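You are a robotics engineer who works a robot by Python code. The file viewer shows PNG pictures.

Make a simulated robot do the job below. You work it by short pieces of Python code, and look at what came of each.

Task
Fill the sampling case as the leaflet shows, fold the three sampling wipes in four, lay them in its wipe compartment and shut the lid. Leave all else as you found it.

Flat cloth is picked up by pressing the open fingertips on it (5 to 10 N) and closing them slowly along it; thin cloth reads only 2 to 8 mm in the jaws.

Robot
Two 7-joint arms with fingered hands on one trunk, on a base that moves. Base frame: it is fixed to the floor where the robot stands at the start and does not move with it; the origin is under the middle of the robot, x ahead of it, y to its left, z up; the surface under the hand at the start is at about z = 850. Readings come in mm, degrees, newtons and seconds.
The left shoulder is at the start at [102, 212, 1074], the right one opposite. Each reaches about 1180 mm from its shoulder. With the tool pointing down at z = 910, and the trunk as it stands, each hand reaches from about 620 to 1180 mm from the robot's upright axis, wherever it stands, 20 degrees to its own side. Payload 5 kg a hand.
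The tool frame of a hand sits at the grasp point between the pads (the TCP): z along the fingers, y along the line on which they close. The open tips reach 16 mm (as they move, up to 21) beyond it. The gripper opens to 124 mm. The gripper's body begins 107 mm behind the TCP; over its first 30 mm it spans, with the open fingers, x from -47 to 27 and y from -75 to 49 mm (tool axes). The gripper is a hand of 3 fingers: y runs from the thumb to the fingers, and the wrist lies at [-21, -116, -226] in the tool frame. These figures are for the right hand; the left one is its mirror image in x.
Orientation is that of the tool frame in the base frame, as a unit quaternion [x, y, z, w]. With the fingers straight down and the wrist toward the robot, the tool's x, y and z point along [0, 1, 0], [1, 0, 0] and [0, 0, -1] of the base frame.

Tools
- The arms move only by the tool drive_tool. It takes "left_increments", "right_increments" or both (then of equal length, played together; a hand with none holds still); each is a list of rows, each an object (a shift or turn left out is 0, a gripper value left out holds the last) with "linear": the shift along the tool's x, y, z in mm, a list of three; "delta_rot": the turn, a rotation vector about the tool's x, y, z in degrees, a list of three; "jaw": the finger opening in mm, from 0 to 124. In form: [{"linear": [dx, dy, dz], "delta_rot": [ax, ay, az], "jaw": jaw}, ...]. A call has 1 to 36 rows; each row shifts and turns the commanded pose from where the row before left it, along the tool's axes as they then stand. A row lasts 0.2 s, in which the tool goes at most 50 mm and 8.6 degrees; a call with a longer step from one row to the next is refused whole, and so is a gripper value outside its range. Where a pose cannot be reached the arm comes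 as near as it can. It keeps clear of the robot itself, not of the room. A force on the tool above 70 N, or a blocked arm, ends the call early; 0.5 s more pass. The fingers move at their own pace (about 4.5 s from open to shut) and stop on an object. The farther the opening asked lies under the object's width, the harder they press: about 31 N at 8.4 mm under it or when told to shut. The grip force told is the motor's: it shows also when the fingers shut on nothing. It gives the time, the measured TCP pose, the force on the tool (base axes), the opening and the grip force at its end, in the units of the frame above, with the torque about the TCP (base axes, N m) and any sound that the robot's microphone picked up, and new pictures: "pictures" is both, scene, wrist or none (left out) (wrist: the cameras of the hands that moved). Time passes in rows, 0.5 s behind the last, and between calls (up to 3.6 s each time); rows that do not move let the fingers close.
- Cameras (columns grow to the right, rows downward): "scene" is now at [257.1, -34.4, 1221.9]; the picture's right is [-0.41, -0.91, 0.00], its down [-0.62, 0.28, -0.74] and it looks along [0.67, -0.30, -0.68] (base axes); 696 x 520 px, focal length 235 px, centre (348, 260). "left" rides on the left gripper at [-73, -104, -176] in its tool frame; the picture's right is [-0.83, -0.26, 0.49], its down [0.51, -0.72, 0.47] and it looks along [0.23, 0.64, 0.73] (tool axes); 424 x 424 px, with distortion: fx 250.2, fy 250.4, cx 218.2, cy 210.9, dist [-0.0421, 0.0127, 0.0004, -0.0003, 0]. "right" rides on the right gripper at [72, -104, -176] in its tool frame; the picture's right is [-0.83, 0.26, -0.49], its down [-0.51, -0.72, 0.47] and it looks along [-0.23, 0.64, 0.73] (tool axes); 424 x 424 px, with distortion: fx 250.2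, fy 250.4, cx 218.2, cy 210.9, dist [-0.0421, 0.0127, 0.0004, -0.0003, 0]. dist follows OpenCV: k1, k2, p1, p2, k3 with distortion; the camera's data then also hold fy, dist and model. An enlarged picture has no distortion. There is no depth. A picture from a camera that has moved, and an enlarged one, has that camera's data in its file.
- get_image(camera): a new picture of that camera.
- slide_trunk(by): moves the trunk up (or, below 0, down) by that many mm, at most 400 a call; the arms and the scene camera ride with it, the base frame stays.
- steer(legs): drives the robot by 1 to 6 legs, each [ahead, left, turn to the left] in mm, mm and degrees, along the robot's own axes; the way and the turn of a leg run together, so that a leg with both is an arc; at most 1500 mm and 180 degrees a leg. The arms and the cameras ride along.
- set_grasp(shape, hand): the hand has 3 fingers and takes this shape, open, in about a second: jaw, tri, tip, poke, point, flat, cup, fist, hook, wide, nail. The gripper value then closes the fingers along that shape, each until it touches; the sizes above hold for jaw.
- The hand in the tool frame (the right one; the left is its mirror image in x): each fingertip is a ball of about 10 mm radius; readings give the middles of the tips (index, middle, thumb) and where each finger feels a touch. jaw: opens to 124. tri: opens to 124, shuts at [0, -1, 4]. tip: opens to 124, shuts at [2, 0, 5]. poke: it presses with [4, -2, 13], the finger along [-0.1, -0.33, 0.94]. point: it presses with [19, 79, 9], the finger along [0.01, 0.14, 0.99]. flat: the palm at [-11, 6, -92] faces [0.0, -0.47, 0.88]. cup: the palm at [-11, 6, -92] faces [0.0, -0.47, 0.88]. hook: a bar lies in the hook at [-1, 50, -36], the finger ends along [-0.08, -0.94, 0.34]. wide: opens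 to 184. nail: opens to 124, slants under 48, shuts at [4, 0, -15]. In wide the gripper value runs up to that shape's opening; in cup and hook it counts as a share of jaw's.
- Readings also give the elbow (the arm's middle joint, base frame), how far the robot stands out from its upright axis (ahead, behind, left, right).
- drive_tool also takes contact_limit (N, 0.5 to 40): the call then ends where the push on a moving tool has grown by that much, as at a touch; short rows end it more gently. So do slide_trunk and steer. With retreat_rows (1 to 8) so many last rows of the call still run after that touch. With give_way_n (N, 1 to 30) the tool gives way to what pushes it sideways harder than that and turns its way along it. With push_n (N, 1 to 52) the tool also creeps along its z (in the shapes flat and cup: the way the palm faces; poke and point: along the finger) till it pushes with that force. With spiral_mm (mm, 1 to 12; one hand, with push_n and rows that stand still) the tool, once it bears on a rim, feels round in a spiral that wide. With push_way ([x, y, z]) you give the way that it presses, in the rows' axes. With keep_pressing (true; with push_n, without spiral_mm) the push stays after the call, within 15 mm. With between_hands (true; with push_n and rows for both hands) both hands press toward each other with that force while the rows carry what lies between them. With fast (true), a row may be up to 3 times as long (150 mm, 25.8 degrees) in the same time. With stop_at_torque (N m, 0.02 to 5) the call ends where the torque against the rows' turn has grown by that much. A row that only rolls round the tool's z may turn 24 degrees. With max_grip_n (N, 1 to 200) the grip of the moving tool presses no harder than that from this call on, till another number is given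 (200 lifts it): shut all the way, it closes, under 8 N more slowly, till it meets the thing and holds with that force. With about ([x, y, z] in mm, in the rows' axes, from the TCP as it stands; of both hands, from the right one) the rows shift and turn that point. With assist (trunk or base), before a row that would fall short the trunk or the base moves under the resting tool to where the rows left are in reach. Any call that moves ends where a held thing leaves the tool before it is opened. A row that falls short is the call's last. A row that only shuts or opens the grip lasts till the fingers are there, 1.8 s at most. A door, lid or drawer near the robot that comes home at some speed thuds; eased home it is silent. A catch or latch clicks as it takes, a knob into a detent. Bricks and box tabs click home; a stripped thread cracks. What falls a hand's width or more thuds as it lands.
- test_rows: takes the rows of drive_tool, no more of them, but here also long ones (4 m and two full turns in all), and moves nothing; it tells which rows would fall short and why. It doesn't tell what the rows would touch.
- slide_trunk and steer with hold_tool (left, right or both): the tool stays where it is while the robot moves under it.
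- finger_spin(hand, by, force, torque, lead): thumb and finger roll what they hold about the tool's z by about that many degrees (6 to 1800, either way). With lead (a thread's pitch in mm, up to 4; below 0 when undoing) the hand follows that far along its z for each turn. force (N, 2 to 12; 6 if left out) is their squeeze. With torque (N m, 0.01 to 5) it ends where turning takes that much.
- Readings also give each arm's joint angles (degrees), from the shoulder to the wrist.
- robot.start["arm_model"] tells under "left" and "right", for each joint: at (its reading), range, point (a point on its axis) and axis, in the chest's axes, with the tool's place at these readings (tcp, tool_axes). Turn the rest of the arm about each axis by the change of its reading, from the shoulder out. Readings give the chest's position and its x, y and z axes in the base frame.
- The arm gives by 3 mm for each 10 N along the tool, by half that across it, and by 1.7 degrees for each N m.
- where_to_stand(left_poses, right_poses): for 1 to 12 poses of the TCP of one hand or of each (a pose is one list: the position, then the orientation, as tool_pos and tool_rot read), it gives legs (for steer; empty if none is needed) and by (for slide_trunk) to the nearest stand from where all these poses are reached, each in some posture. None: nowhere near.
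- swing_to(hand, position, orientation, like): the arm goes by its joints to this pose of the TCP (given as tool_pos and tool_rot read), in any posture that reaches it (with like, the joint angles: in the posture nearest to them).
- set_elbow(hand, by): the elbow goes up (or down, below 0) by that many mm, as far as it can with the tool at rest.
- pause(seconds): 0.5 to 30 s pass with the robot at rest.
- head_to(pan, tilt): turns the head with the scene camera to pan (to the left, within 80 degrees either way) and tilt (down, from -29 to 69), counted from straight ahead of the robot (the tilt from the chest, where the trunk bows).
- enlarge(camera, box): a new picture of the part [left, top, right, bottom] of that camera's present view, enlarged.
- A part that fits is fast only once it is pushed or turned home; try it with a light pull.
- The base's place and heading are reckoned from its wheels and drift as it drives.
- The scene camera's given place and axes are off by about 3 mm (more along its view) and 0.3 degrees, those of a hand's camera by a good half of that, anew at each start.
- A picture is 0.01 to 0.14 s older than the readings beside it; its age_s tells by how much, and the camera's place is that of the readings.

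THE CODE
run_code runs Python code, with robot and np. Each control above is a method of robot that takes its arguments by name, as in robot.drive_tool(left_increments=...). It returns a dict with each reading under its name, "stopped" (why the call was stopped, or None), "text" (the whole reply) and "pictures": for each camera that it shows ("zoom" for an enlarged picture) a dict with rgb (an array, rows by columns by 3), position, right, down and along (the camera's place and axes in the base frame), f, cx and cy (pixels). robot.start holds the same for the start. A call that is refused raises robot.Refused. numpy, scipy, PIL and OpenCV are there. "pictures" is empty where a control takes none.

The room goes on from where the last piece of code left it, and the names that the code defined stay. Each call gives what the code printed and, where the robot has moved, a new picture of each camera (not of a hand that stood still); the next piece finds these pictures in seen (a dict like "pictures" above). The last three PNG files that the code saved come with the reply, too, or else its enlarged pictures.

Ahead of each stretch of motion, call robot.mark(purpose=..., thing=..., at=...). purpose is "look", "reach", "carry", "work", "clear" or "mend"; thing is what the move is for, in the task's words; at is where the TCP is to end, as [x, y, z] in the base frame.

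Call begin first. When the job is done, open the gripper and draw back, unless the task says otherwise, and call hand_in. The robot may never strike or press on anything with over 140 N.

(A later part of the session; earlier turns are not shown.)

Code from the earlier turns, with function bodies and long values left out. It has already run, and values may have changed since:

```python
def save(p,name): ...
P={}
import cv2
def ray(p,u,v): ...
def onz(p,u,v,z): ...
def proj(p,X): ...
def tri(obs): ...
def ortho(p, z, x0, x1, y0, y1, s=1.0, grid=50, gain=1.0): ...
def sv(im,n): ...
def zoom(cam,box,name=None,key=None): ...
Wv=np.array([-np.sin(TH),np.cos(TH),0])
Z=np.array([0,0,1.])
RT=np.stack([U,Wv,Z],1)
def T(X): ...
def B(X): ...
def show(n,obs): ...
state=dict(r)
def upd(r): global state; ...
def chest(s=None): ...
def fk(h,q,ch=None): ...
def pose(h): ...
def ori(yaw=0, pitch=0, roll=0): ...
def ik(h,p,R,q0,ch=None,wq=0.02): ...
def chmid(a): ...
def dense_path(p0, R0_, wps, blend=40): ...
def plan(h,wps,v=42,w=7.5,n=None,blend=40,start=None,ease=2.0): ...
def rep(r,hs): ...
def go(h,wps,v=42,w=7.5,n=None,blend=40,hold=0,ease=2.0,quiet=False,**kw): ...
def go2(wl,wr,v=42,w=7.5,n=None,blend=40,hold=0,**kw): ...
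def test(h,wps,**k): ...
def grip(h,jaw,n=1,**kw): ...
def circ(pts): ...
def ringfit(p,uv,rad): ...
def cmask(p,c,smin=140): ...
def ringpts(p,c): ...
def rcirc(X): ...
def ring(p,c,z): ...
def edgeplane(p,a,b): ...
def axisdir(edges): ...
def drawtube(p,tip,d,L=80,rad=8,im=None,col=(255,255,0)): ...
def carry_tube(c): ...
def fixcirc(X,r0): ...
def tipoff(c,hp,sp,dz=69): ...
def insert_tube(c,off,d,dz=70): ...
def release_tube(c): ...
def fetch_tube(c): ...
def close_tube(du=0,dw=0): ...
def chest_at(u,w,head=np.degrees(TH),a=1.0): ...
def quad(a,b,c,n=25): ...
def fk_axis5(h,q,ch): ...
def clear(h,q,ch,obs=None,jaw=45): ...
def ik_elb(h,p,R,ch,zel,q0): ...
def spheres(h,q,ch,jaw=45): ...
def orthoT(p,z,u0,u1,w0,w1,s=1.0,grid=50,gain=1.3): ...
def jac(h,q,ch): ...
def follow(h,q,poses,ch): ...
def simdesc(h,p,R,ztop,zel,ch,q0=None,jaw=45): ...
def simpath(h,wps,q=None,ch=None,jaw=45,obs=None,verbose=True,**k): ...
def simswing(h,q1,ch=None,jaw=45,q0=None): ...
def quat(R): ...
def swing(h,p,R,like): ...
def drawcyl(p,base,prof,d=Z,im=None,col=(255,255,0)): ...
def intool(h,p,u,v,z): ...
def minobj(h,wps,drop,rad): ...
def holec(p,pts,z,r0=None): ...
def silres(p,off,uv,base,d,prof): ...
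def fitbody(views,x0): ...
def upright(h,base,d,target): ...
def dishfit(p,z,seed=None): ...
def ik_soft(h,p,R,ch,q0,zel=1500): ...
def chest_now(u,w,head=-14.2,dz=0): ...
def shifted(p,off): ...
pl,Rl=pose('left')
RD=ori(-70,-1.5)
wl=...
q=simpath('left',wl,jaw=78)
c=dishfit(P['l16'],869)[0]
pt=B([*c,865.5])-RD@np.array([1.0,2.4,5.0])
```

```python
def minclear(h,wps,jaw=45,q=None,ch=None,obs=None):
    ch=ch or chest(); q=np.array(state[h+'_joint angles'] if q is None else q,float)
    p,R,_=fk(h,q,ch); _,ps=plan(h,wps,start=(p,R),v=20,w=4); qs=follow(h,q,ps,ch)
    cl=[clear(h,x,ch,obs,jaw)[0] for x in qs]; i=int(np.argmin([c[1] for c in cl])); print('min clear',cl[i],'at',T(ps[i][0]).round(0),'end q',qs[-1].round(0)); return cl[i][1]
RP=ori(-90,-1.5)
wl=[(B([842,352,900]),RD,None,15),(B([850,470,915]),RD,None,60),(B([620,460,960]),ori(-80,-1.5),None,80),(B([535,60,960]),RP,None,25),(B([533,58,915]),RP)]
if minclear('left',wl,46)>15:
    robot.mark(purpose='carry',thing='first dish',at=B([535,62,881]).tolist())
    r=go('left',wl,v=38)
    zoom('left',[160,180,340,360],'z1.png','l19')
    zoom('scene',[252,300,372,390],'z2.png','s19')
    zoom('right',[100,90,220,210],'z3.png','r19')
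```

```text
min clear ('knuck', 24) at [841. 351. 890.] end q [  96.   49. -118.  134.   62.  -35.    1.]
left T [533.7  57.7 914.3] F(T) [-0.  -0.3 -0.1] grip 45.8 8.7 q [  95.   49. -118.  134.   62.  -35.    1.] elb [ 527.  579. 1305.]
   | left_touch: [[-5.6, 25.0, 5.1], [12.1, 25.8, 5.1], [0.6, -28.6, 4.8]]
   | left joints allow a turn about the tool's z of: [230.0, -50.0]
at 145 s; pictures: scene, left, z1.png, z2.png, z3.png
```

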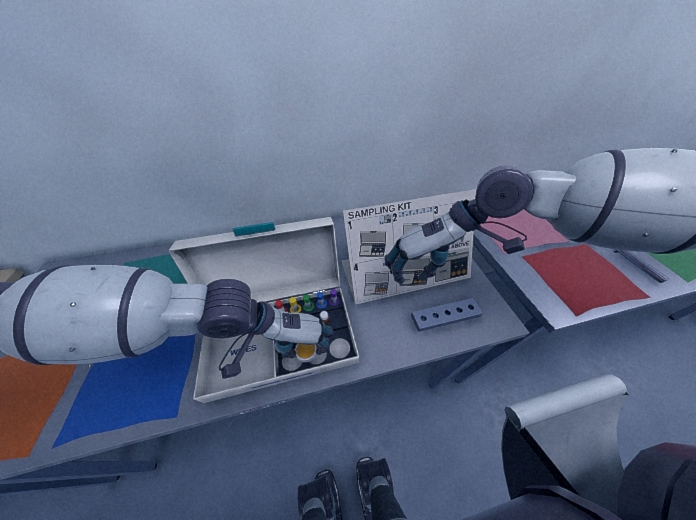

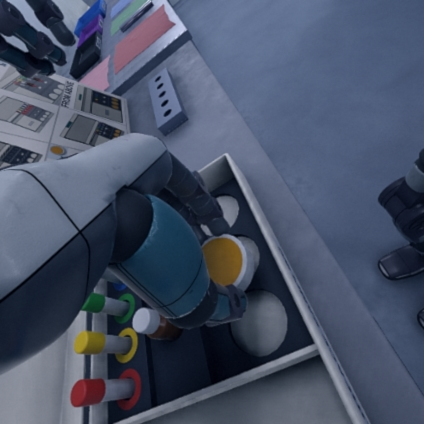

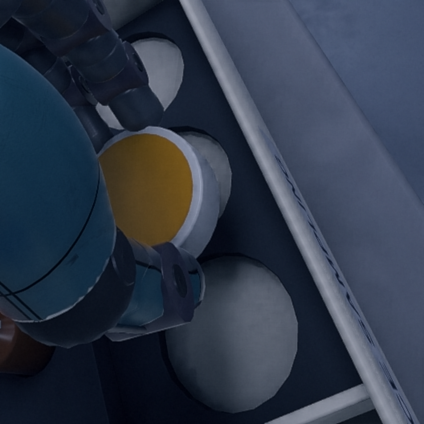

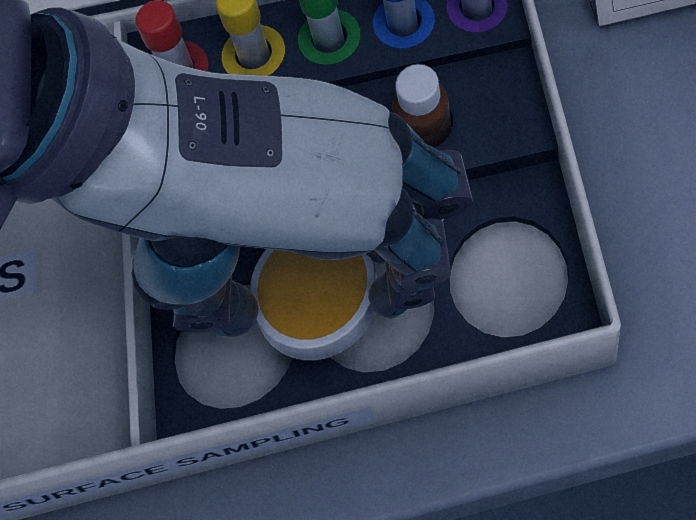

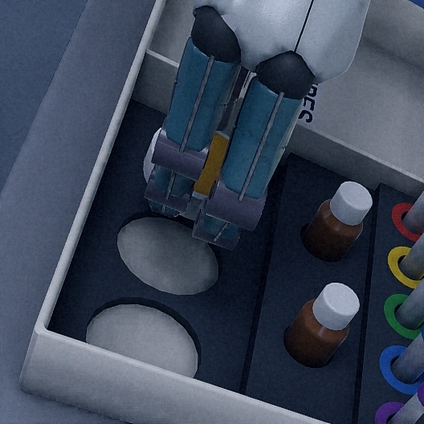

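```python
S19=shifted(P['s19'],[1.0,-4.1,0]); pl,Rl=pose('left')
X=show('thumb knuckle',[(P['l19'],180,288),(S19,198,323)]); print('tool',Rl.T@(X-pl))
X=show('index DIP',[(S19,418,298),(P['l19'],135,62)]); print('tool',Rl.T@(X-pl))
for z in (915,925,935): print(z,Rl.T@(onz(S19,173,320,z)-pl))
for z in (950,970,990): print(z,Rl.T@(onz(S19,133,275,z)-pl))
zt=T(pl)[2]-2.2
print('dish',dishfit(P['l19'],zt),dishfit(S19,zt))
hl=holec(P['l19'],[(205,258),(235,254),(268,270),(292,302),(298,340),(287,380),(262,405),(230,412),(195,395),(170,365)],864); print('hole',hl, holec(S19,[(175,365),(185,392),(210,406),(240,407),(272,392),(289,362)],864))
```

```text
thumb knuckle [530.4 -25.8 938. ] T [520.7 104.2 938. ] [0.8, 0.8]
tool [-12.7 -47.2 -22.5]
index DIP [ 501.2 -112.3  925.5] T [513.4  13.2 925.5] [0.5, 0.5]
tool [-20.7  44.  -12.2]
915 [  0.8 -61.    0.9]
925 [ -3.  -59.4  -9.2]
935 [ -6.8 -57.8 -19.2]
950 [ 10.2 -70.3 -33.9]
970 [  1.7 -66.6 -54. ]
990 [ -6.7 -62.8 -74.1]
dish (array([535. ,  56.9]), np.float64(23.326622944069992)) (array([536. ,  57.9]), np.float64(23.488062201858252))
hole (array([534.1, 100.8]), np.float64(27.748600020363277)) (array([534.4, 101.2]), np.float64(27.610279318051695))
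at 145 s; pictures: none, as the robot has not moved
```

```python
r=go('left',[(B([532.9,71.5,895]),RP,None,8),(B([532.9,71.5,886]),RP)],v=10,quiet=True)
r=go('left',[(B([532.9,71.5,877]),RP)],v=2.5,ease=0,contact_limit=2.5)
zoom('left',[160,180,340,360],'z1.png','l20'); zoom('scene',[252,300,372,390],'z2.png','s20')
print(dishfit(P['l20'],880))
```

```text
STOPPED: stopped in row 4 (left hand): the force on the tool changed by as much as was asked; the commanded pose now lies on the row's line, as far along as the tool got
left T [532.9  71.2 881.9] F(T) [-0.2 -0.   1.4] grip 46.0 9.0 q [  92.   50. -119.  132.   61.  -33.   -2.] elb [ 519.  584. 1290.]
   | left_touch: [[-5.3, 27.0, 6.3], [13.5, 26.1, 4.9], [1.1, -28.2, 4.6]]
   | left joints allow a turn about the tool's z of: [230.0, -100.0]
   | stopped in row 4 (left hand): the force on the tool changed by as much as was asked; the commanded pose now lies on the row's line, as far along as the tool got
(array([534.6,  70.3]), np.float64(23.335807777527663))
at 148 s; pictures: scene, left, z1.png, z2.png
```

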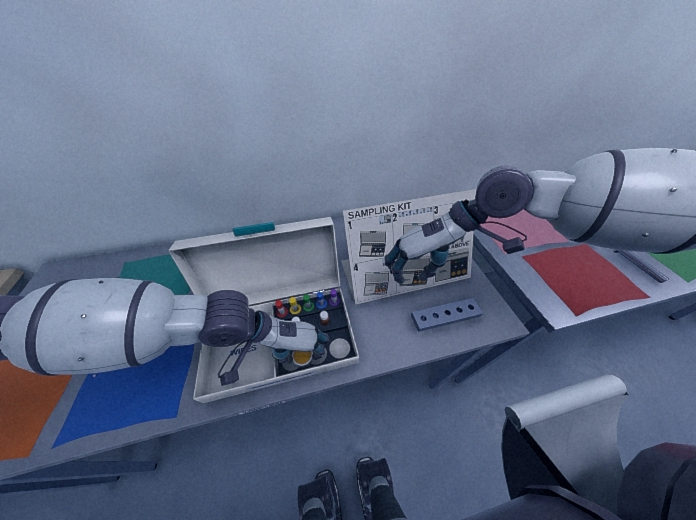

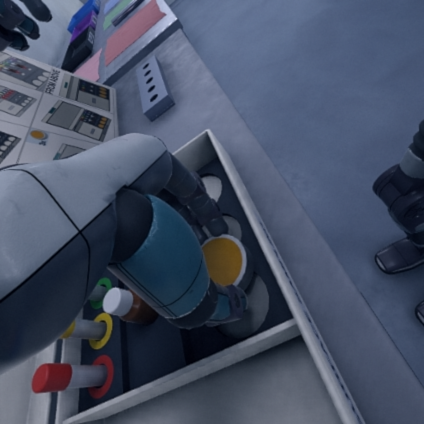

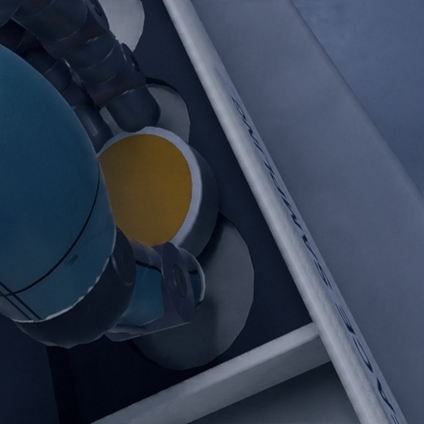

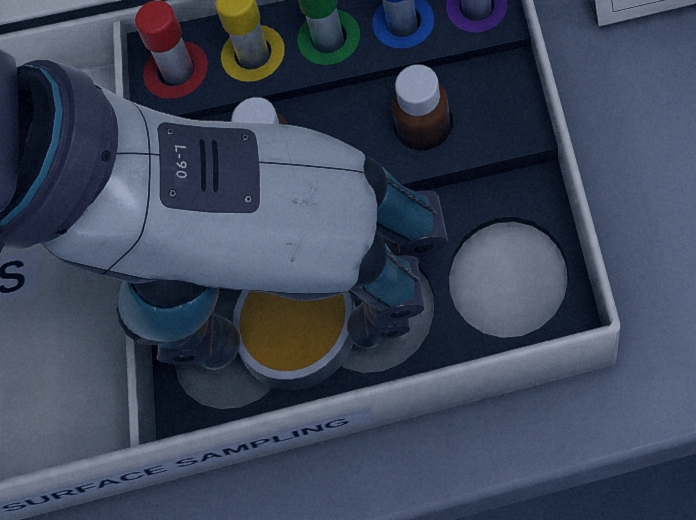

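```python
robot.mark(purpose='work',thing='slide the first dish into its hole',at=B([533,100,900]).tolist())
r=grip('left',58,0)
tips=np.array(state['left_fingertips']); fc=tips[:2].mean(0); fc[0]=0
pl,Rl=pose('left'); F0=pl+Rl@fc; print('finger centre',T(F0))
def fpose(F,R,fc): return F-R@fc,R
wps=[]
for pit,adv in [(-9,0),(-17,0),(-25,1),(-32,2)]:
    R=ori(-90,pit); F=B([T(F0)[0],T(F0)[1]+adv,876]); wps.append((*fpose(F,R,fc),None,0))
q=simpath('left',wps,jaw=58,w=4)
Fend=B([T(F0)[0],68,875.5]); simpath('left',[fpose(Fend,R,fc)],q=q)
print(robot.test_rows(left_increments=plan('left',wps,w=4)[0])['text'])
```

```text
left T [533.   71.2 881.6] F(T) [0. 0. 0.] grip 57.9 0.0 q [  92.   50. -119.  132.   61.  -33.   -2.] elb [ 518.  584. 1290.]
   | left_mean force: [-0.1, -0.08, 0.71]
   | right_mean force: [0.01, -0.56, -0.24]
   | left joints allow a turn about the tool's z of: [230.0, -100.0]
tips [[-7.4, 38.6, 5.1], [15.1, 39.0, 5.2], [0.0, -40.0, 4.3]]
finger centre [532.9  32.5 875.5]
left 10 rows end q [  99.   30. -118.  129.   67.  -64.   15.] elb [ 624.  447. 1323.] min clear ('fore', 133) row 9 end [('fore', 133), ('fing', 139)] err 0.0 qmin [  93.   30. -119.  129.   60.  -64.   -1.] qmax [  99.   50. -118.  132.   67.  -34.   15.]
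left 2 rows end q [ 100.   34. -120.  131.   66.  -64.   13.] elb [ 607.  480. 1329.] min clear ('fore', 136) row 0 end [('fore', 138), ('fing', 140)] err 0.0 qmin [  99.   32. -120.  130.   66.  -64.   13.] qmax [ 100.   34. -119.  131.   66.  -64.   14.]
every row is in reach
left fingertips at the last pose, as now bent (base frame): [[517.0, -94.0, 876.0], [540.0, -100.0, 877.0], [541.0, -32.0, 919.0]]
at 149 s; pictures: scene, left
```

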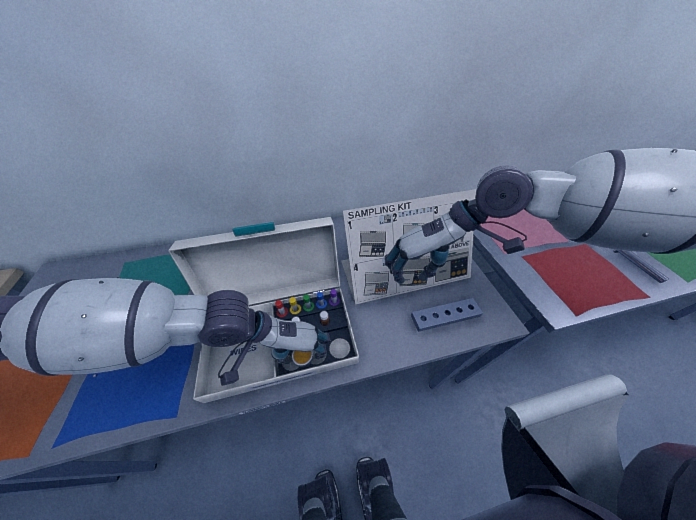

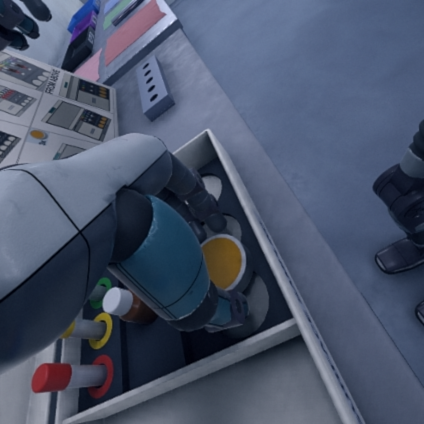

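```python
r=go('left',wps,w=5,v=20)
zoom('left',[160,180,340,360],'z1.png','l21'); print(dishfit(P['l21'],880))
Fend=B([T(F0)[0],70.5,875.5])
r=go('left',[fpose(Fend,R,fc)],v=3.5,ease=0,contact_limit=2.5)
pl,Rl=pose('left'); print('finger centre',T(pl+Rl@fc))
zoom('left',[160,180,340,360],'z2.png','l22'); zoom('scene',[252,300,372,390],'z3.png','s22')
print(dishfit(P['l22'],874))
```

```text
left T [532.5  65.1 901.7] F(T) [-0.4 -0.5  0.5] grip 57.6 0.2 q [  99.   30. -118.  130.   67.  -65.   15.] elb [ 625.  448. 1321.]
   | left joints allow a turn about the tool's z of: [200.0, -130.0]
(array([535.1,  70.2]), np.float64(23.42250713132483))
left T [532.7 100.  899.5] F(T) [ 0.1 -1.4  0.8] grip 57.9 0.1 q [  99.   34. -119.  132.   66.  -64.   12.] elb [ 606.  483. 1324.]
   | left_touch: [-, [10.3, 36.4, 15.5], -]
   | left joints allow a turn about the tool's z of: [200.0, -130.0]
finger centre [532.6  69.8 874.6]
(array([533.8, 101.7]), np.float64(23.264824380714206))
at 154 s; pictures: scene, left, z1.png, z2.png, z3.png
```

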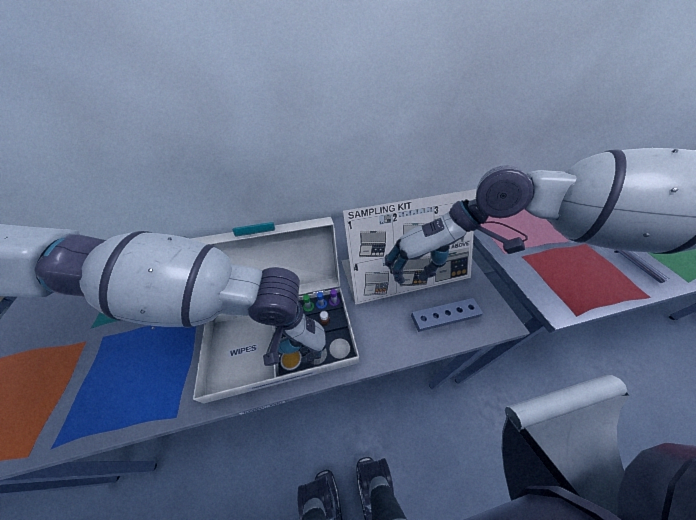

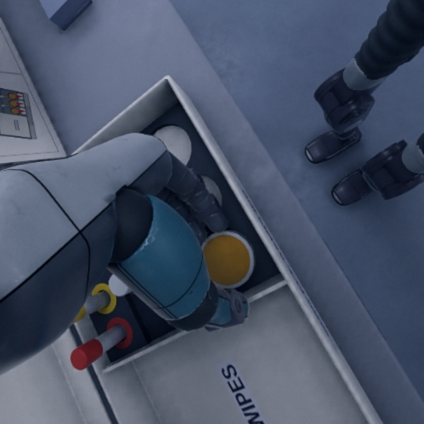

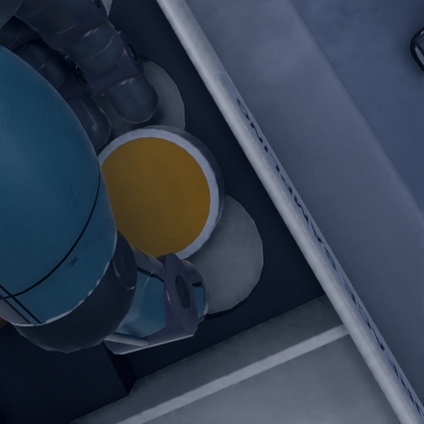

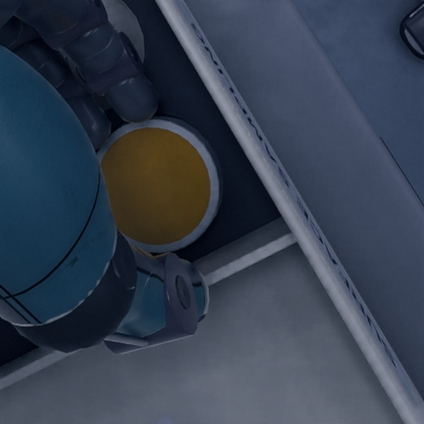

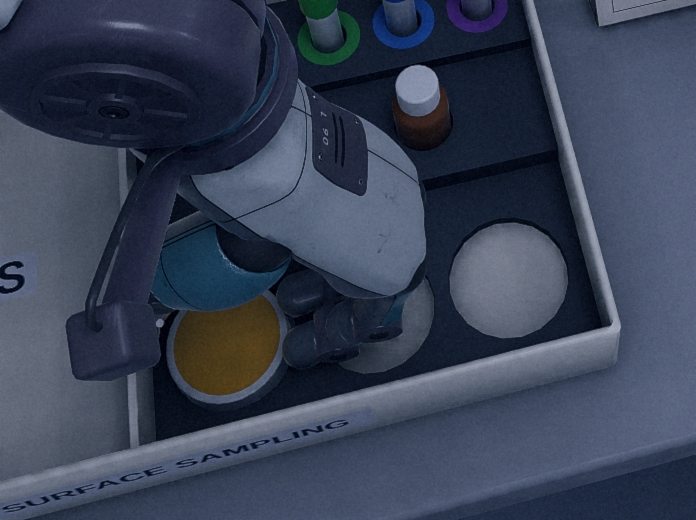

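```python
WALL=quad([1112,-700,850],[1112,1000,850],[1112,-700,1700],110)
LID=np.vstack([quad([705,-71,903],[705,330,903],[767,-71,1111],40),quad([752,-71,888],[752,330,888],[812,-71,1100],40),quad([767,-71,1111],[767,330,1111],[812,-71,1100],40),quad([780,78,1131],[780,182,1131],[802,78,1125],8)])
LEAF=quad([658,-104,850],[658,-526,850],[816,-104,1114],45)
OBS=np.vstack([LID,LEAF,WALL])
q0=np.array([98,26,-114,60,136,-68,-102.])
for (u,w,hd,dz) in [(240,-250,-14.2,0),(265,-250,-14.2,0),(265,-250,-14.2,20),(265,-350,-14.2,20),(265,-250,0,20),(265,-300,10,20),(265,-250,-28,20)]:
    c2=chest_now(u,w,hd,dz); print((u,w,hd,dz))
    for name,pt,ys in [('d1',[922,-204,870],(120,135,150)),('d3',[955,-390,870],(90,105,120))]:
        out=[]
        for yaw in ys:
            q,e=ik_soft('right',B(pt),ori(yaw,-1.5),c2,q0)
            out.append((yaw,round(e),clear('right',q,c2,jaw=75)[0],int(q[2]),int(q[4]),int(q[6])))
        print('   ',name,out)
    for pt,R in [([535,0,882],ori(90)),([535,-30,900],ori(90,-32)),([535,35,880],ori(127))]:
        q,e=ik_elb('right',B(pt),R,c2,1330,np.array([100,50,-120,130,60,-30,0.])); print('      place',round(e),q.round(0),clear('right',q,c2)[0],T(fk('right',q,c2)[2][3]).round(0))
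```

```text
(240, -250, -14.2, 0)
    d1 [(120, 0, ('fore', 21), -117, 137, -91), (135, 0, ('fore', 27), -117, 137, -103), (150, 0, ('fore', 28), -118, 137, -116)]
    d3 [(90, 0, ('fore', 19), -121, 137, -77), (105, 0, ('fore', 25), -117, 137, -90), (120, 0, ('fore', 27), -116, 137, -103)]
      place 0 [ 101.    3. -124.  120.   34.  -35.   58.] ('fore', 125) [ 738. -453. 1330.]
      place 0 [ 100.   -6. -115.  111.   76.  -63.   32.] ('fore', 115) [ 731. -375. 1330.]
      place 0 [ 100.   -3. -122.  107.   99.  -26.  -30.] ('fore', 73) [ 736. -409. 1330.]
(265, -250, -14.2, 0)
    d1 [(120, 0, ('fore', 31), -119, 137, -89), (135, 0, ('fore', 38), -118, 137, -102), (150, 0, ('fore', 28), -120, 137, -114)]
    d3 [(90, 0, ('fore', 26), -124, 137, -76), (105, 0, ('fore', 34), -119, 137, -89), (120, 0, ('fore', 27), -118, 137, -102)]
      place 0 [ 101.    1. -125.  123.   30.  -37.   63.] ('fore', 116) [ 763. -439. 1329.]
      place 0 [ 100.   -8. -116.  113.   74.  -63.   35.] ('fore', 108) [ 754. -364. 1330.]
      place 0 [ 100.   -4. -122.  109.   92.  -25.  -22.] ('fore', 66) [ 760. -401. 1330.]
(265, -250, -14.2, 20)
    d1 [(120, 0, ('fore', 34), -119, 137, -90), (135, 0, ('fore', 40), -119, 137, -103), (150, 0, ('fore', 28), -120, 137, -115)]
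    d3 [(90, 0, ('fore', 26), -123, 137, -77), (105, 0, ('fore', 35), -119, 137, -90), (120, 0, ('fore', 27), -118, 137, -103)]
      place 0 [  98.    1. -126.  121.   29.  -37.   63.] ('fore', 117) [ 761. -440. 1329.]
      place 0 [  98.   -8. -117.  112.   72.  -63.   35.] ('fore', 109) [ 752. -364. 1330.]
      place 0 [  98.   -4. -123.  108.   91.  -25.  -23.] ('fore', 67) [ 758. -401. 1330.]
(265, -350, -14.2, 20)
    d1 [(120, 0, ('fore', 32), -118, 137, -86), (135, 0, ('fore', 37), -116, 137, -99), (150, 0, ('fore', 28), -118, 137, -112)]
    d3 [(90, 0, ('fore', 39), -124, 137, -70), (105, 0, ('fore', 48), -120, 137, -84), (120, 0, ('fore', 27), -117, 137, -97)]
      place 0 [  98.  -10. -123.  110.   37.  -35.   61.] ('fore', 122) [ 748. -448. 1330.]
      place 0 [  97.  -19. -115.   98.   79.  -63.   31.] ('fore', 116) [ 725. -378. 1330.]
      place 0 [  98.  -15. -122.   95.  103.  -25.  -30.] ('fore', 72) [ 737. -409. 1330.]
(265, -250, 0, 20)
    d1 [(120, 0, ('fore', 54), -123, 137, -88), (135, 0, ('fore', 41), -122, 137, -100), (150, 0, ('fore', 28), -123, 137, -112)]
    d3 [(90, 0, ('fore', 36), -124, 132, -73), (105, 0, ('fore', 51), -124, 137, -89), (120, 0, ('fore', 27), -122, 137, -101)]
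      place 0 [  98.   12. -128.  126.   22.  -42.   72.] ('fore', 98) [ 811. -403. 1329.]
      place 0 [  98.    4. -117.  117.   69.  -64.   43.] ('fore', 96) [ 799. -334. 1330.]
      place 0 [  98.    9. -123.  113.   76.  -24.   -6.] ('fore', 53) [ 808. -378. 1330.]
(265, -300, 10, 20)
    d1 [(120, 0, ('fore', 60), -124, 136, -83), (135, 0, ('fore', 41), -123, 137, -96), (150, 0, ('fore', 28), -123, 137, -108)]
    d3 [(90, 0, ('fore', 48), -124, 125, -64), (105, 0, ('fore', 52), -124, 133, -83), (120, 0, ('fore', 27), -124, 136, -97)]
      place 0 [  98.   15. -127.  124.   22.  -45.   77.] ('fore', 89) [ 835. -379. 1329.]
      place 0 [  98.    8. -116.  114.   70.  -64.   46.] ('fore', 89) [ 817. -320. 1330.]
      place 0 [  98.   13. -123.  112.   70.  -24.    3.] ('fore', 46) [ 831. -364. 1330.]
(265, -250, -28, 20)
    d1 [(120, 0, ('fore', 13), -117, 137, -94), (135, 0, ('fore', 18), -117, 137, -107), (150, 0, ('fore', 23), -120, 137, -120)]
    d3 [(90, 0, ('fore', 12), -119, 137, -80), (105, 0, ('fore', 16), -116, 137, -93), (120, 0, ('fore', 18), -116, 137, -106)]
      place 0 [  98.   -9. -125.  117.   36.  -32.   52.] ('ttip', 126) [ 711. -467. 1330.]
      place 0 [  97.  -19. -117.  108.   75.  -63.   28.] ('fore', 121) [ 705. -386. 1330.]
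      place 0 [  98.  -15. -122.  103.  103.  -27.  -37.] ('fore', 80) [ 709. -417. 1330.]
at 154 s; pictures: none, as the robot has not moved
```

```python
c2=chest_now(248,-260,0,0)
for name,pt,yaw in [('d1',[922,-204,870],122),('d3',[955,-390,870],107)]:
    q,e=ik_soft('right',B(pt),ori(yaw,-1.5),c2,q0); print(name,q.round(0),round(e),clear('right',q,c2,jaw=75))
pl,Rl=pose('left')
wl=[(pl-Wv*3+Z*60,Rl,None,25),(B([560,300,1060]),ori(-92,-10),None,80),(B([606,526,1100]),ori(-94))]
wr=[(B([679,-246,1215]),ori(93,-1.5),78)]
if minclear('left',wl,58)>30 and minclear('right',wr,78)>30:
    robot.mark(purpose='clear',thing='first dish',at=B([606,526,1100]).tolist())
    r=go2(wl,wr,v=42)
    zoom('scene',[252,300,372,390],'z1.png','s23')
def leg_to(u,w,hd):
    x,y,h0=state['robot x, y, heading']; d=B([u,w,0])[:2]-[x,y]; a=np.radians(h0)
    d=np.array([[np.cos(a),np.sin(a)],[-np.sin(a),np.cos(a)]])@d; th=np.radians(hd-h0)
    if abs(th)>1e-4: d=np.linalg.solve(np.array([[np.sin(th)/th,-(1-np.cos(th))/th],[(1-np.cos(th))/th,np.sin(th)/th]]),d)
    return [float(d[0]),float(d[1]),float(hd-h0)]
print(leg_to(248,-260,0))
```

```text
d1 [ 100.   34. -122.   81.  138.  -48.  -89.] 0 [('fore', 47), ('cuff', 84)]
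d3 [ 101.   51. -123.   83.  138.  -48.  -90.] 0 [('fore', 46), ('cuff', 68)]
min clear ('fing', 142) at [533. 100. 904.] end q [ 119.   94. -111.  108.  125.  -81.  -83.]
min clear ('tips', 123) at [ 602. -230. 1065.] end q [ 126.   72. -107.  117.  127.  -70.  -54.]
left T [ 604.8  526.3 1099.6] F(T) [ 0.  -0.2  0.2] grip 57.6 0.0 q [ 115.   94. -107.  108.  125.  -81.  -83.] elb [ 199.  718. 1351.]
right T [ 678.6 -246.7 1215.1] F(T) [ 0.4 -0.4 -0.2] grip 76.8 0.2 q [ 125.   73. -106.  116.  127.  -70.  -54.] elb [ 360. -631. 1420.]
   | left joints allow a turn about the tool's z of: [110.0, -220.0]
   | right joints allow a turn about the tool's z of: [200.0, -140.0]
[38.14645525071577, -293.3744622323738, 14.2]
at 157 s; pictures: scene, right, left, z1.png
```

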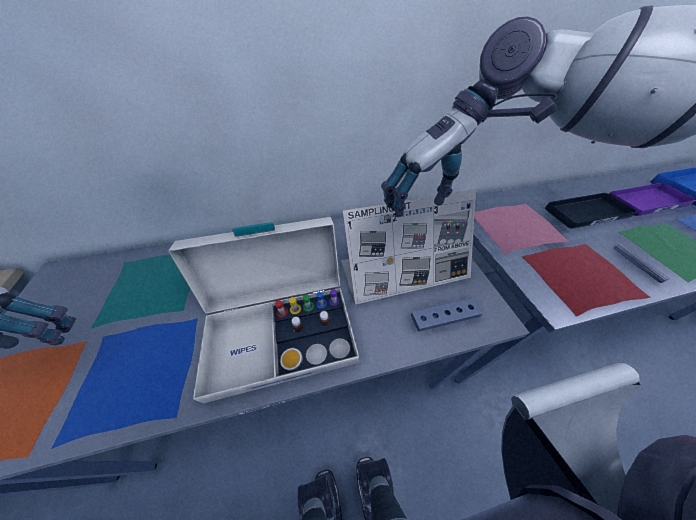

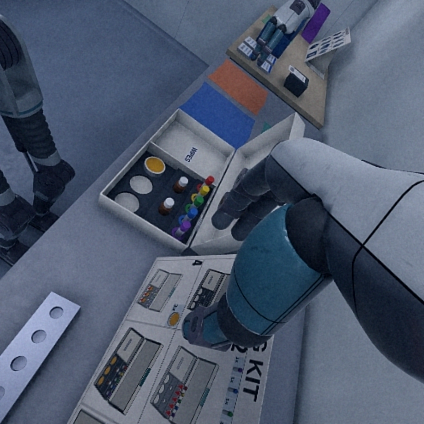

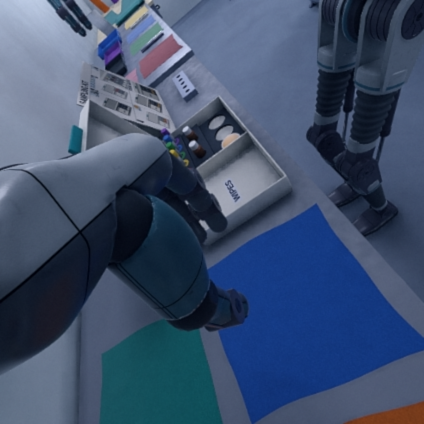

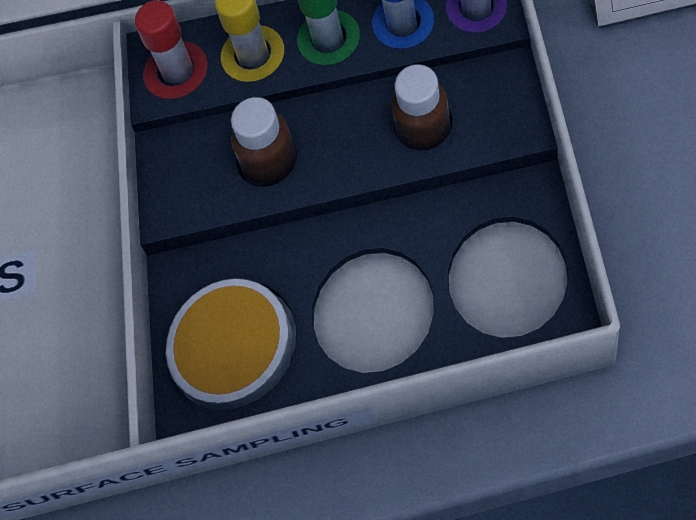

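```python
P['l23f']=seen['left']; P['r23f']=seen['right']; P['s23f']=seen['scene']
a=zoom('right',[120,140,190,210],None,'r23'); b=zoom('left',[195,105,265,175],None,'l23'); c=zoom('scene',[270,340,320,378],None,'s23z')
cs=dishfit(c,874)[0]; cr=dishfit(a,874)[0]; print(cs,cr,dishfit(c,874)[1])
sv(np.hstack([drawcyl(a,B([*cr,874]),[(0,27.4),(-10,27.4),(-10,28.7)]),np.clip(b['rgb']*1.5,0,255).astype(np.uint8)]),'o1.png')
sv(drawcyl(c,B([*cs,874]),[(0,27.4),(-10,28.7)]),'o2.png')
```

```text
[534.1 106.7] [538.3 106.2] 24.083369297170368
at 157 s; pictures: o1.png, o2.png
```

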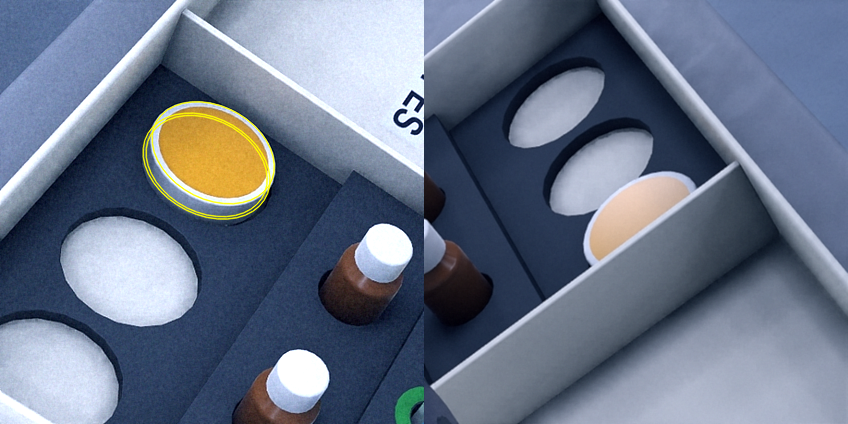

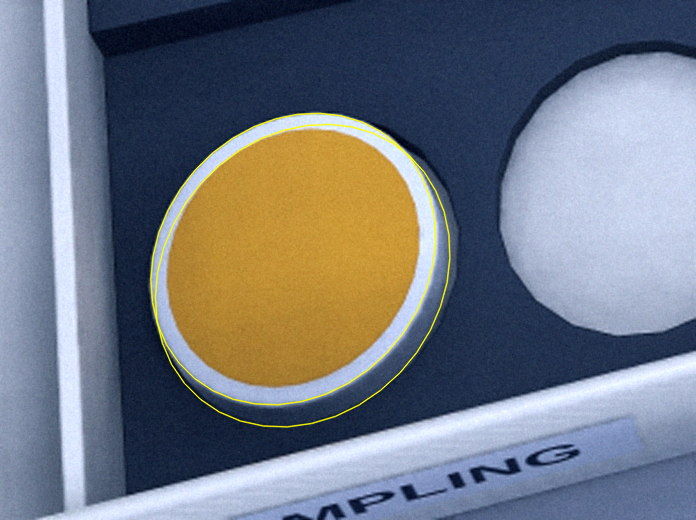

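```python
robot.mark(purpose='reach',thing='second dish, behind the leaflet',at=B([955,-390,870]).tolist())
r=upd(robot.steer(legs=[leg_to(248,-260,0)])); rep(r,['left','right']); print(state['robot x, y, heading'],T([*state['robot x, y, heading'][:2],0]))
RD3=ori(107,-1.5)
wr=[(B([950,-390,1200]),RD3,None,60),(B([955,-390,940]),RD3)]
q=simpath('right',wr,jaw=78); simpath('right',[(B([955,-390,870]),RD3)],q=q,jaw=78)
```

```text
left T [ 545.2  327.1 1099.5] F(T) [ 0.1 -0.1  0.2] grip 57.6 0.1 q [ 115.   94. -107.  108.  125.  -81.  -83.] elb [ 105.  414. 1351.]
right T [ 804.  -404.6 1215.4] F(T) [ 0.4 -0.2 -0.3] grip 76.8 0.0 q [ 125.   72. -106.  116.  127.  -70.  -54.] elb [ 587. -856. 1420.]
[174.1, -314.5, 0.0] [ 245.5 -262.6    0. ]
right 12 rows end q [ 100.   56. -111.   87.  128.  -55.  -80.] elb [ 697. -756. 1338.] min clear ('fore', 48) row 10 end [('fore', 48), ('cuff', 68)] err 0.0 qmin [ 100.   56. -111.   87.  127.  -71.  -80.] qmax [ 124.   72. -106.  115.  130.  -55.  -55.]
right 4 rows end q [  94.   53. -111.   83.  129.  -52.  -85.] elb [ 706. -739. 1305.] min clear ('fore', 39) row 3 end [('fore', 39), ('cuff', 68)] err 0.0 qmin [  94.   53. -111.   83.  128.  -55.  -85.] qmax [  99.   55. -111.   87.  129.  -52.  -81.]
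at 160 s; pictures: scene, right, left
```

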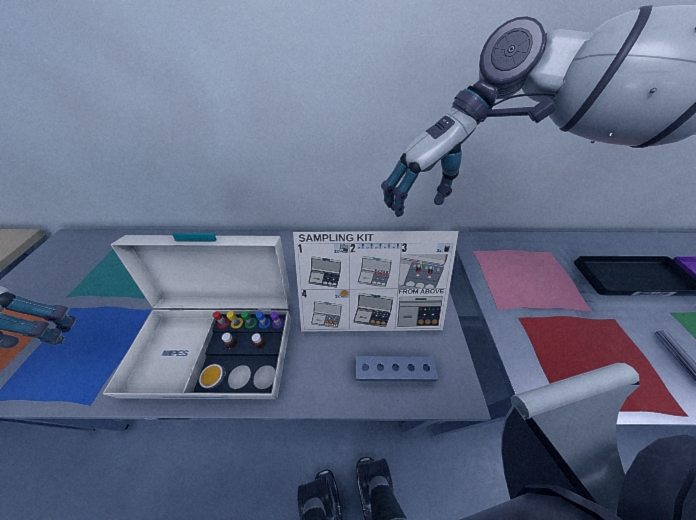

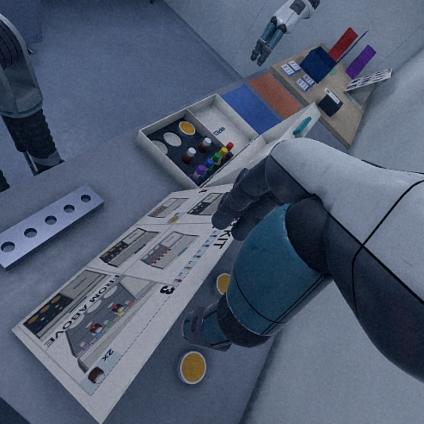

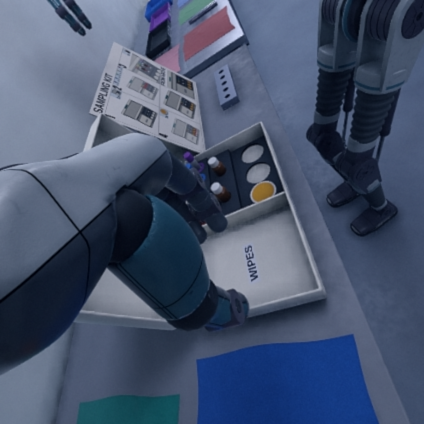

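```python
P['r24f']=seen['right']; P['s24f']=seen['scene']; P['l24f']=seen['left']
p=zoom('right',[160,335,230,405],None,'r24'); c=dishfit(p,869); print(c)
show('leaf TR',[(P['r24f'],100,424),(P['s24f'],459,231)])
show('leaf TL',[(P['l24f'],113,42),(P['s24f'],293,231)]); print(T(onz(P['s24f'],459,231,1113)),T(onz(P['s24f'],293,231,1113)),T(onz(P['r24f'],100,424,1113)))
c=c[0]
wr=[(B([c[0]-5,c[1],1200]),RD3,None,60),(B([c[0],c[1],925]),RD3)]
if minclear('right',wr,78)>30:
    r=go('right',wr,v=38)
    zoom('right',[106,190,276,360],'z1.png','r25')
    for z in (866,869,872): print(z,dishfit(P['r25'],z),dishfit(P['r24'],z))
```

```text
(array([ 959.6, -393.4]), np.float64(24.190035427863997))
leaf TR [ 668.6 -719.4 1106.9] T [ 823.7 -534.8 1106.9] [0.7, 0.7]
leaf TL [ 632.4 -311.1 1199.4] T [ 689.1 -147.7 1199.4] [23.5, 23.5]
[ 816.6 -531.1 1113. ] [ 816.  -109.3 1113. ] [ 822.8 -534.  1113. ]
min clear ('fore', 43) at [ 960. -393.  925.] end q [  98.   55. -111.   85.  129.  -55.  -82.]
right T [ 958.7 -394.3  924.9] F(T) [ 0.3 -0.1 -0.6] grip 76.8 0.2 q [  98.   55. -111.   86.  129.  -55.  -82.] elb [ 700. -753. 1330.]
   | right joints allow a turn about the tool's z of: [40.0, -120.0]
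866 (array([ 959.5, -394. ]), np.float64(24.554473504610495)) (array([ 960.7, -392.7]), np.float64(24.32813268052873))
869 (array([ 959. , -395.4]), np.float64(24.245482646757974)) (array([ 959.6, -393.4]), np.float64(24.190035427863997))
872 (array([ 958.4, -396.9]), np.float64(23.936491788899716)) (array([ 958.5, -394.1]), np.float64(24.0519381751509))
at 163 s; pictures: scene, right, z1.png
```

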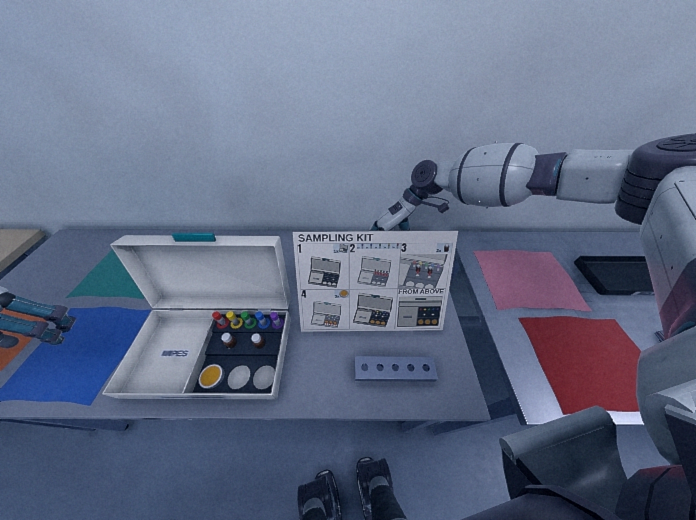

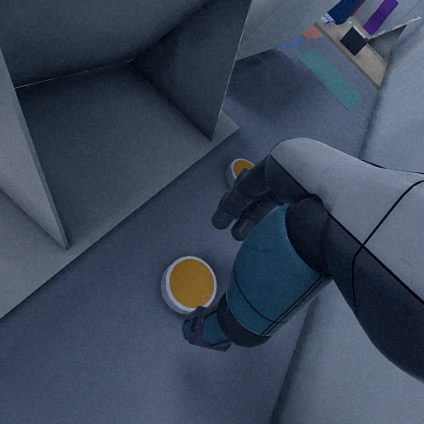

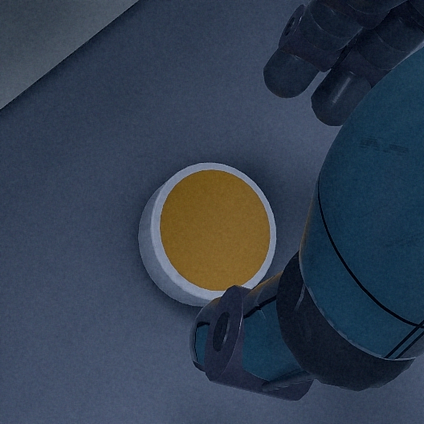

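```python
def edgefit(p,c,z,r0=27.4,dr=2.5,sign=-1):
    g=cv2.GaussianBlur(p['rgb'].astype(np.float32).sum(2),(3,3),0); pts=[]; rs=np.linspace(r0-dr,r0+dr,51)
    for t in np.linspace(0,2*np.pi,90,endpoint=False):
        X=np.c_[c[0]+rs*np.cos(t),c[1]+rs*np.sin(t),np.full(len(rs),z)]; uv=proj(p,X@RT.T).astype(np.float32)-.5
        v=cv2.remap(g,uv[None,:,0],uv[None,:,1],cv2.INTER_LINEAR)[0]; dv=sign*(v[4:]-v[:-4]); i=np.argmax(dv)
        if dv[i]>12: pts.append(X[i+2])
    return rcirc(pts)
print('right',[edgefit(P['r25'],dishfit(P['r25'],z)[0],z) for z in (869,873)])
print('left ',[edgefit(P['l16'],dishfit(P['l16'],z)[0],z) for z in (869,)])
print('r10d ',[edgefit(P['r10d'],dishfit(P['r10d'],z)[0],z) for z in (869,873)],'r24',edgefit(P['r24'],dishfit(P['r24'],869)[0],869))
```

```text
right [(array([ 958.8, -395.8]), np.float64(28.05176304417037)), (array([ 958.1, -397.7]), np.float64(27.58293484953113))]
left  [(array([840.9, 347.1]), np.float64(27.57408219137795))]
r10d  [(array([ 922.5, -205.4]), np.float64(27.8412902698299)), (array([ 922.2, -205.5]), np.float64(27.342396888864318))] r24 (array([ 959.3, -393.6]), np.float64(27.977921933324875))
at 163 s; pictures: none, as the robot has not moved
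```

```python
pt=B([958.4,-396.7,866])-RD3@np.array([0.3,-2.5,5.0]); print(T(pt))
go('right',[(pt+Z*22,RD3,None,8),(pt+Z*8,RD3)],v=18,quiet=True)
r=go('right',[(pt-Z*1,RD3)],v=3,ease=0,contact_limit=2.5)
zoom('right',[106,180,276,350],'z1.png','r26')
for z in (869,872): print(z,dishfit(P['r26'],z),edgefit(P['r26'],dishfit(P['r26'],z)[0],z))
```

```text
[ 957.9 -394.1  870.9]
right T [ 957.6 -394.   870. ] F(T) [-0.1 -0.2 -0.9] grip 76.8 0.1 q [  93.   53. -110.   82.  129.  -52.  -86.] elb [ 705. -741. 1301.]
   | right joints allow a turn about the tool's z of: [40.0, -120.0]
869 (array([ 958.5, -396. ]), np.float64(24.238695759788722)) (array([ 958.3, -396.4]), np.float64(28.014693591396306))
872 (array([ 957.8, -397.9]), np.float64(23.835267937987947)) (array([ 957.5, -398.2]), np.float64(27.513741844390783))
at 166 s; pictures: scene, right, z1.png
```

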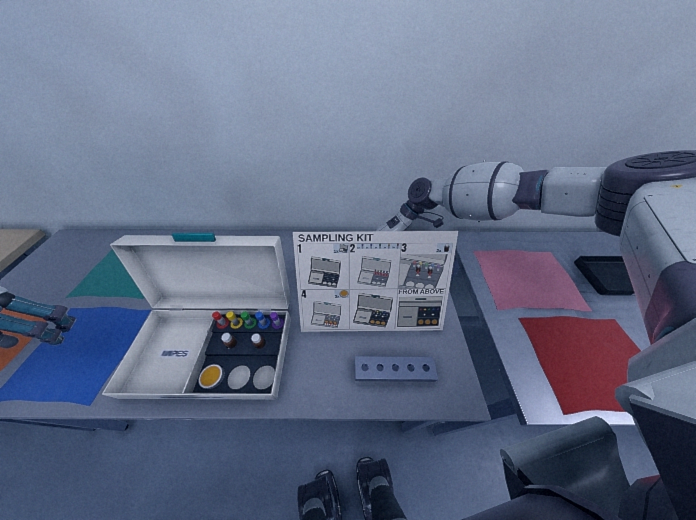

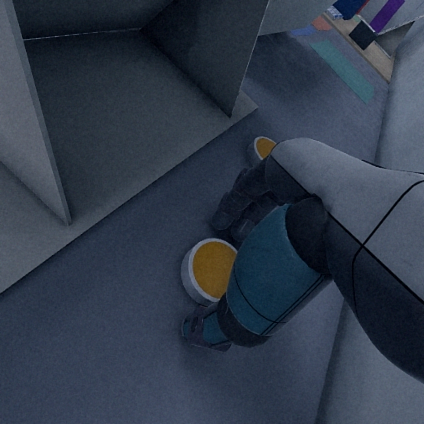

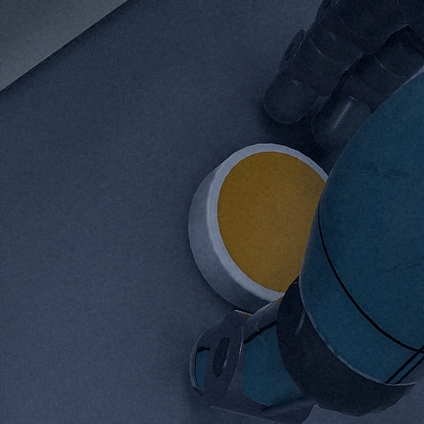

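```python
r=grip('right',40,4,max_grip_n=9)
t=r.get('right_touch'); ok=all(isinstance(x,list) for x in t)
if ok: print(circ(t))
RP=ori(90,-1.5); pr,Rr=pose('right'); t0=T(pr)
wr=[(B([t0[0],t0[1],1195]),Rr,None,70),(B([690,-200,1195]),ori(95,-1.5),None,90),(B([538,2,1040]),RP,None,70),(B([536,2,918]),RP)]
mc=minclear('right',wr,46)
print(robot.test_rows(right_increments=plan('right',wr)[0])['text'])
print(minobj('right',wr,10,30))
```

```text
right T [ 957.8 -394.   869.9] F(T) [ 0.1 -0.4 -0.4] grip 47.7 8.8 q [  93.   53. -110.   82.  129.  -52.  -86.] elb [ 705. -741. 1301.]
   | left_mean force: [0.12, -0.01, 0.01]
   | right_mean force: [0.01, -0.43, -0.39]
   | right_touch: [[7.1, 25.2, 5.0], [-12.5, 24.8, 4.8], [-0.2, -27.8, 3.4]]
   | right joints allow a turn about the tool's z of: [40.0, -120.0]
tips [[8.6, 31.7, 4.5], [-16.5, 32.1, 5.4], [0.2, -35.7, 3.1]]
(array([-2.2, -0.5]), np.float64(27.34703398129989))
min clear ('fore', 43) at [ 957. -393.  875.] end q [  98.   15. -117.  127.   38.  -46.   57.]
every row is in reach
right fingertips at the last pose, as now bent (base frame): [[521.0, -94.0, 911.0], [545.0, -100.0, 911.0], [513.0, -162.0, 915.0]]
42.91166027944867
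at 168 s; pictures: scene, right
```

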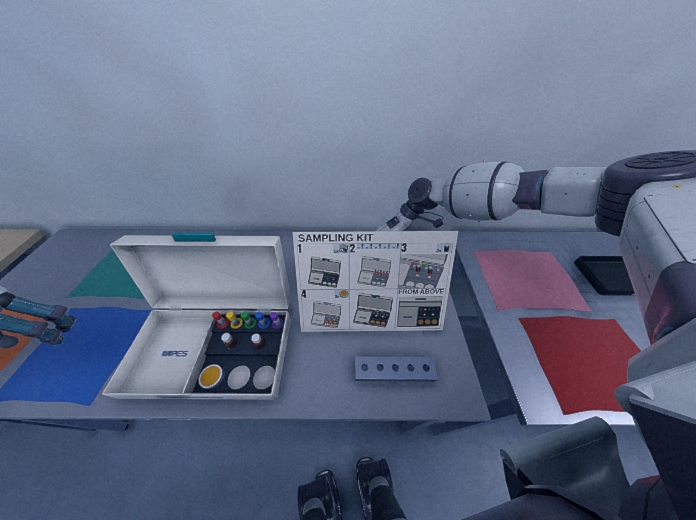

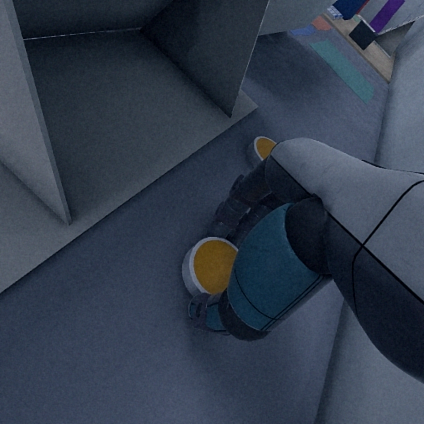

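```python
robot.mark(purpose='carry',thing='second dish',at=B([536,-2,882]).tolist())
r=go('right',wr,v=38)
zoom('right',[96,180,276,360],'z1.png','r27')
zoom('scene',[185,325,305,415],'z2.png','s27')
print(clear('right',state['right_joint angles'],chest()))
```

```text
right T [536.8   3.1 916.1] F(T) [ 0.3 -0.3 -0.5] grip 46.4 8.9 q [  97.   15. -117.  126.   38.  -46.   56.] elb [ 795. -444. 1307.]
   | right_touch: [[6.3, 26.6, 4.9], [-11.9, 25.1, 6.1], [-0.4, -28.9, 3.7]]
   | right joints allow a turn about the tool's z of: [120.0, -40.0]
[('fore', 109), ('upper', 123)]
at 174 s; pictures: scene, right, z1.png, z2.png
```

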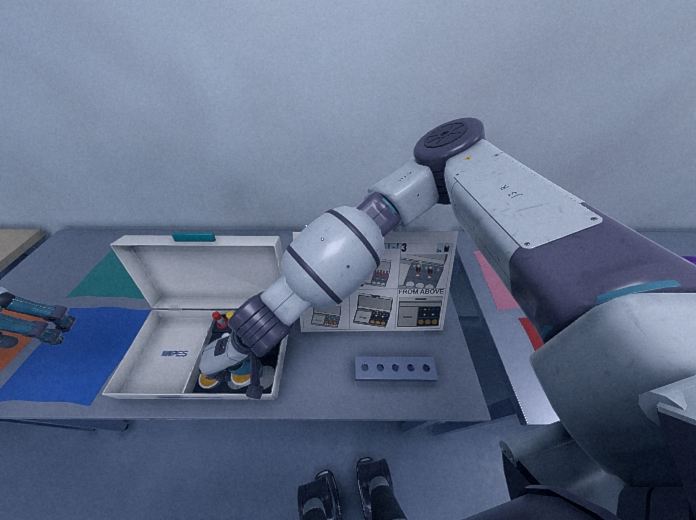

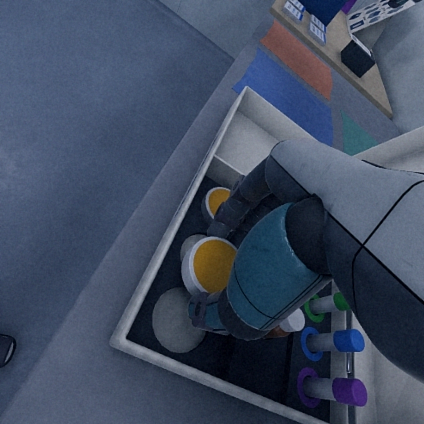

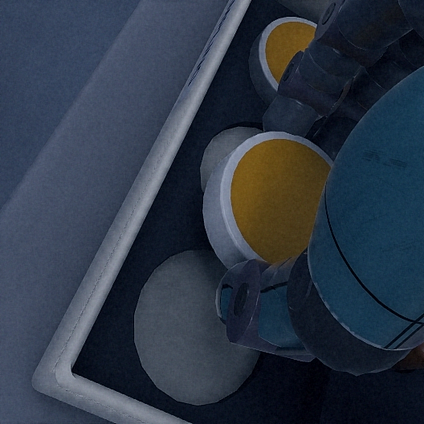

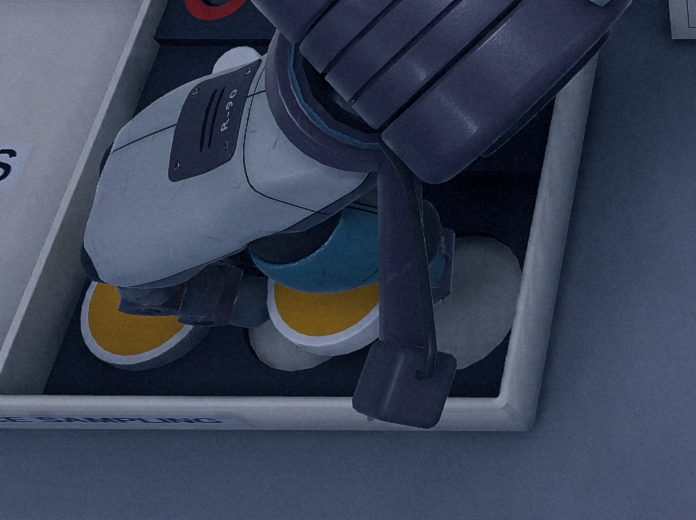

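```python
for z in (862,866): print('hole',z,holec(P['r27'],[(134,322),(140,355),(155,383),(180,401),(205,404),(232,394),(252,368),(137,298)],z), holec(P['r27'],[(134,322),(140,355),(155,383),(180,401),(205,404),(232,394),(252,368),(137,298)],z,28.3))
print('floor edge',holec(P['r27'],[(150,272),(170,255),(195,249),(215,254)],859,28.3))
for z in (914,917): c=dishfit(P['r27'],z,(280,200))[0]; print('dish',z,c,edgefit(P['r27'],c,z))
print('wall inner',T(onz(P['r27'],72,374,902)),T(onz(P['r27'],190,423,902)))
pl=zoom('left',[225,125,305,215],'z1.png','l27')
```

```text
hole 862 (array([537.8, -35.6]), np.float64(27.735726346153413)) [537.9 -34.8]
hole 866 (array([536.5, -36.6]), np.float64(27.261611365881357)) [536.7 -35.2]
floor edge [536.8 -35.3]
dish 914 [537.1   2.5] (array([536.5,   2.2]), np.float64(27.790010973801525))
dish 917 [535.8   0.9] (array([535.3,   0.6]), np.float64(27.296742435392822))
wall inner [493.1 -73.3 902. ] [532.1 -73.1 902. ]
at 174 s; pictures: z1.png
```

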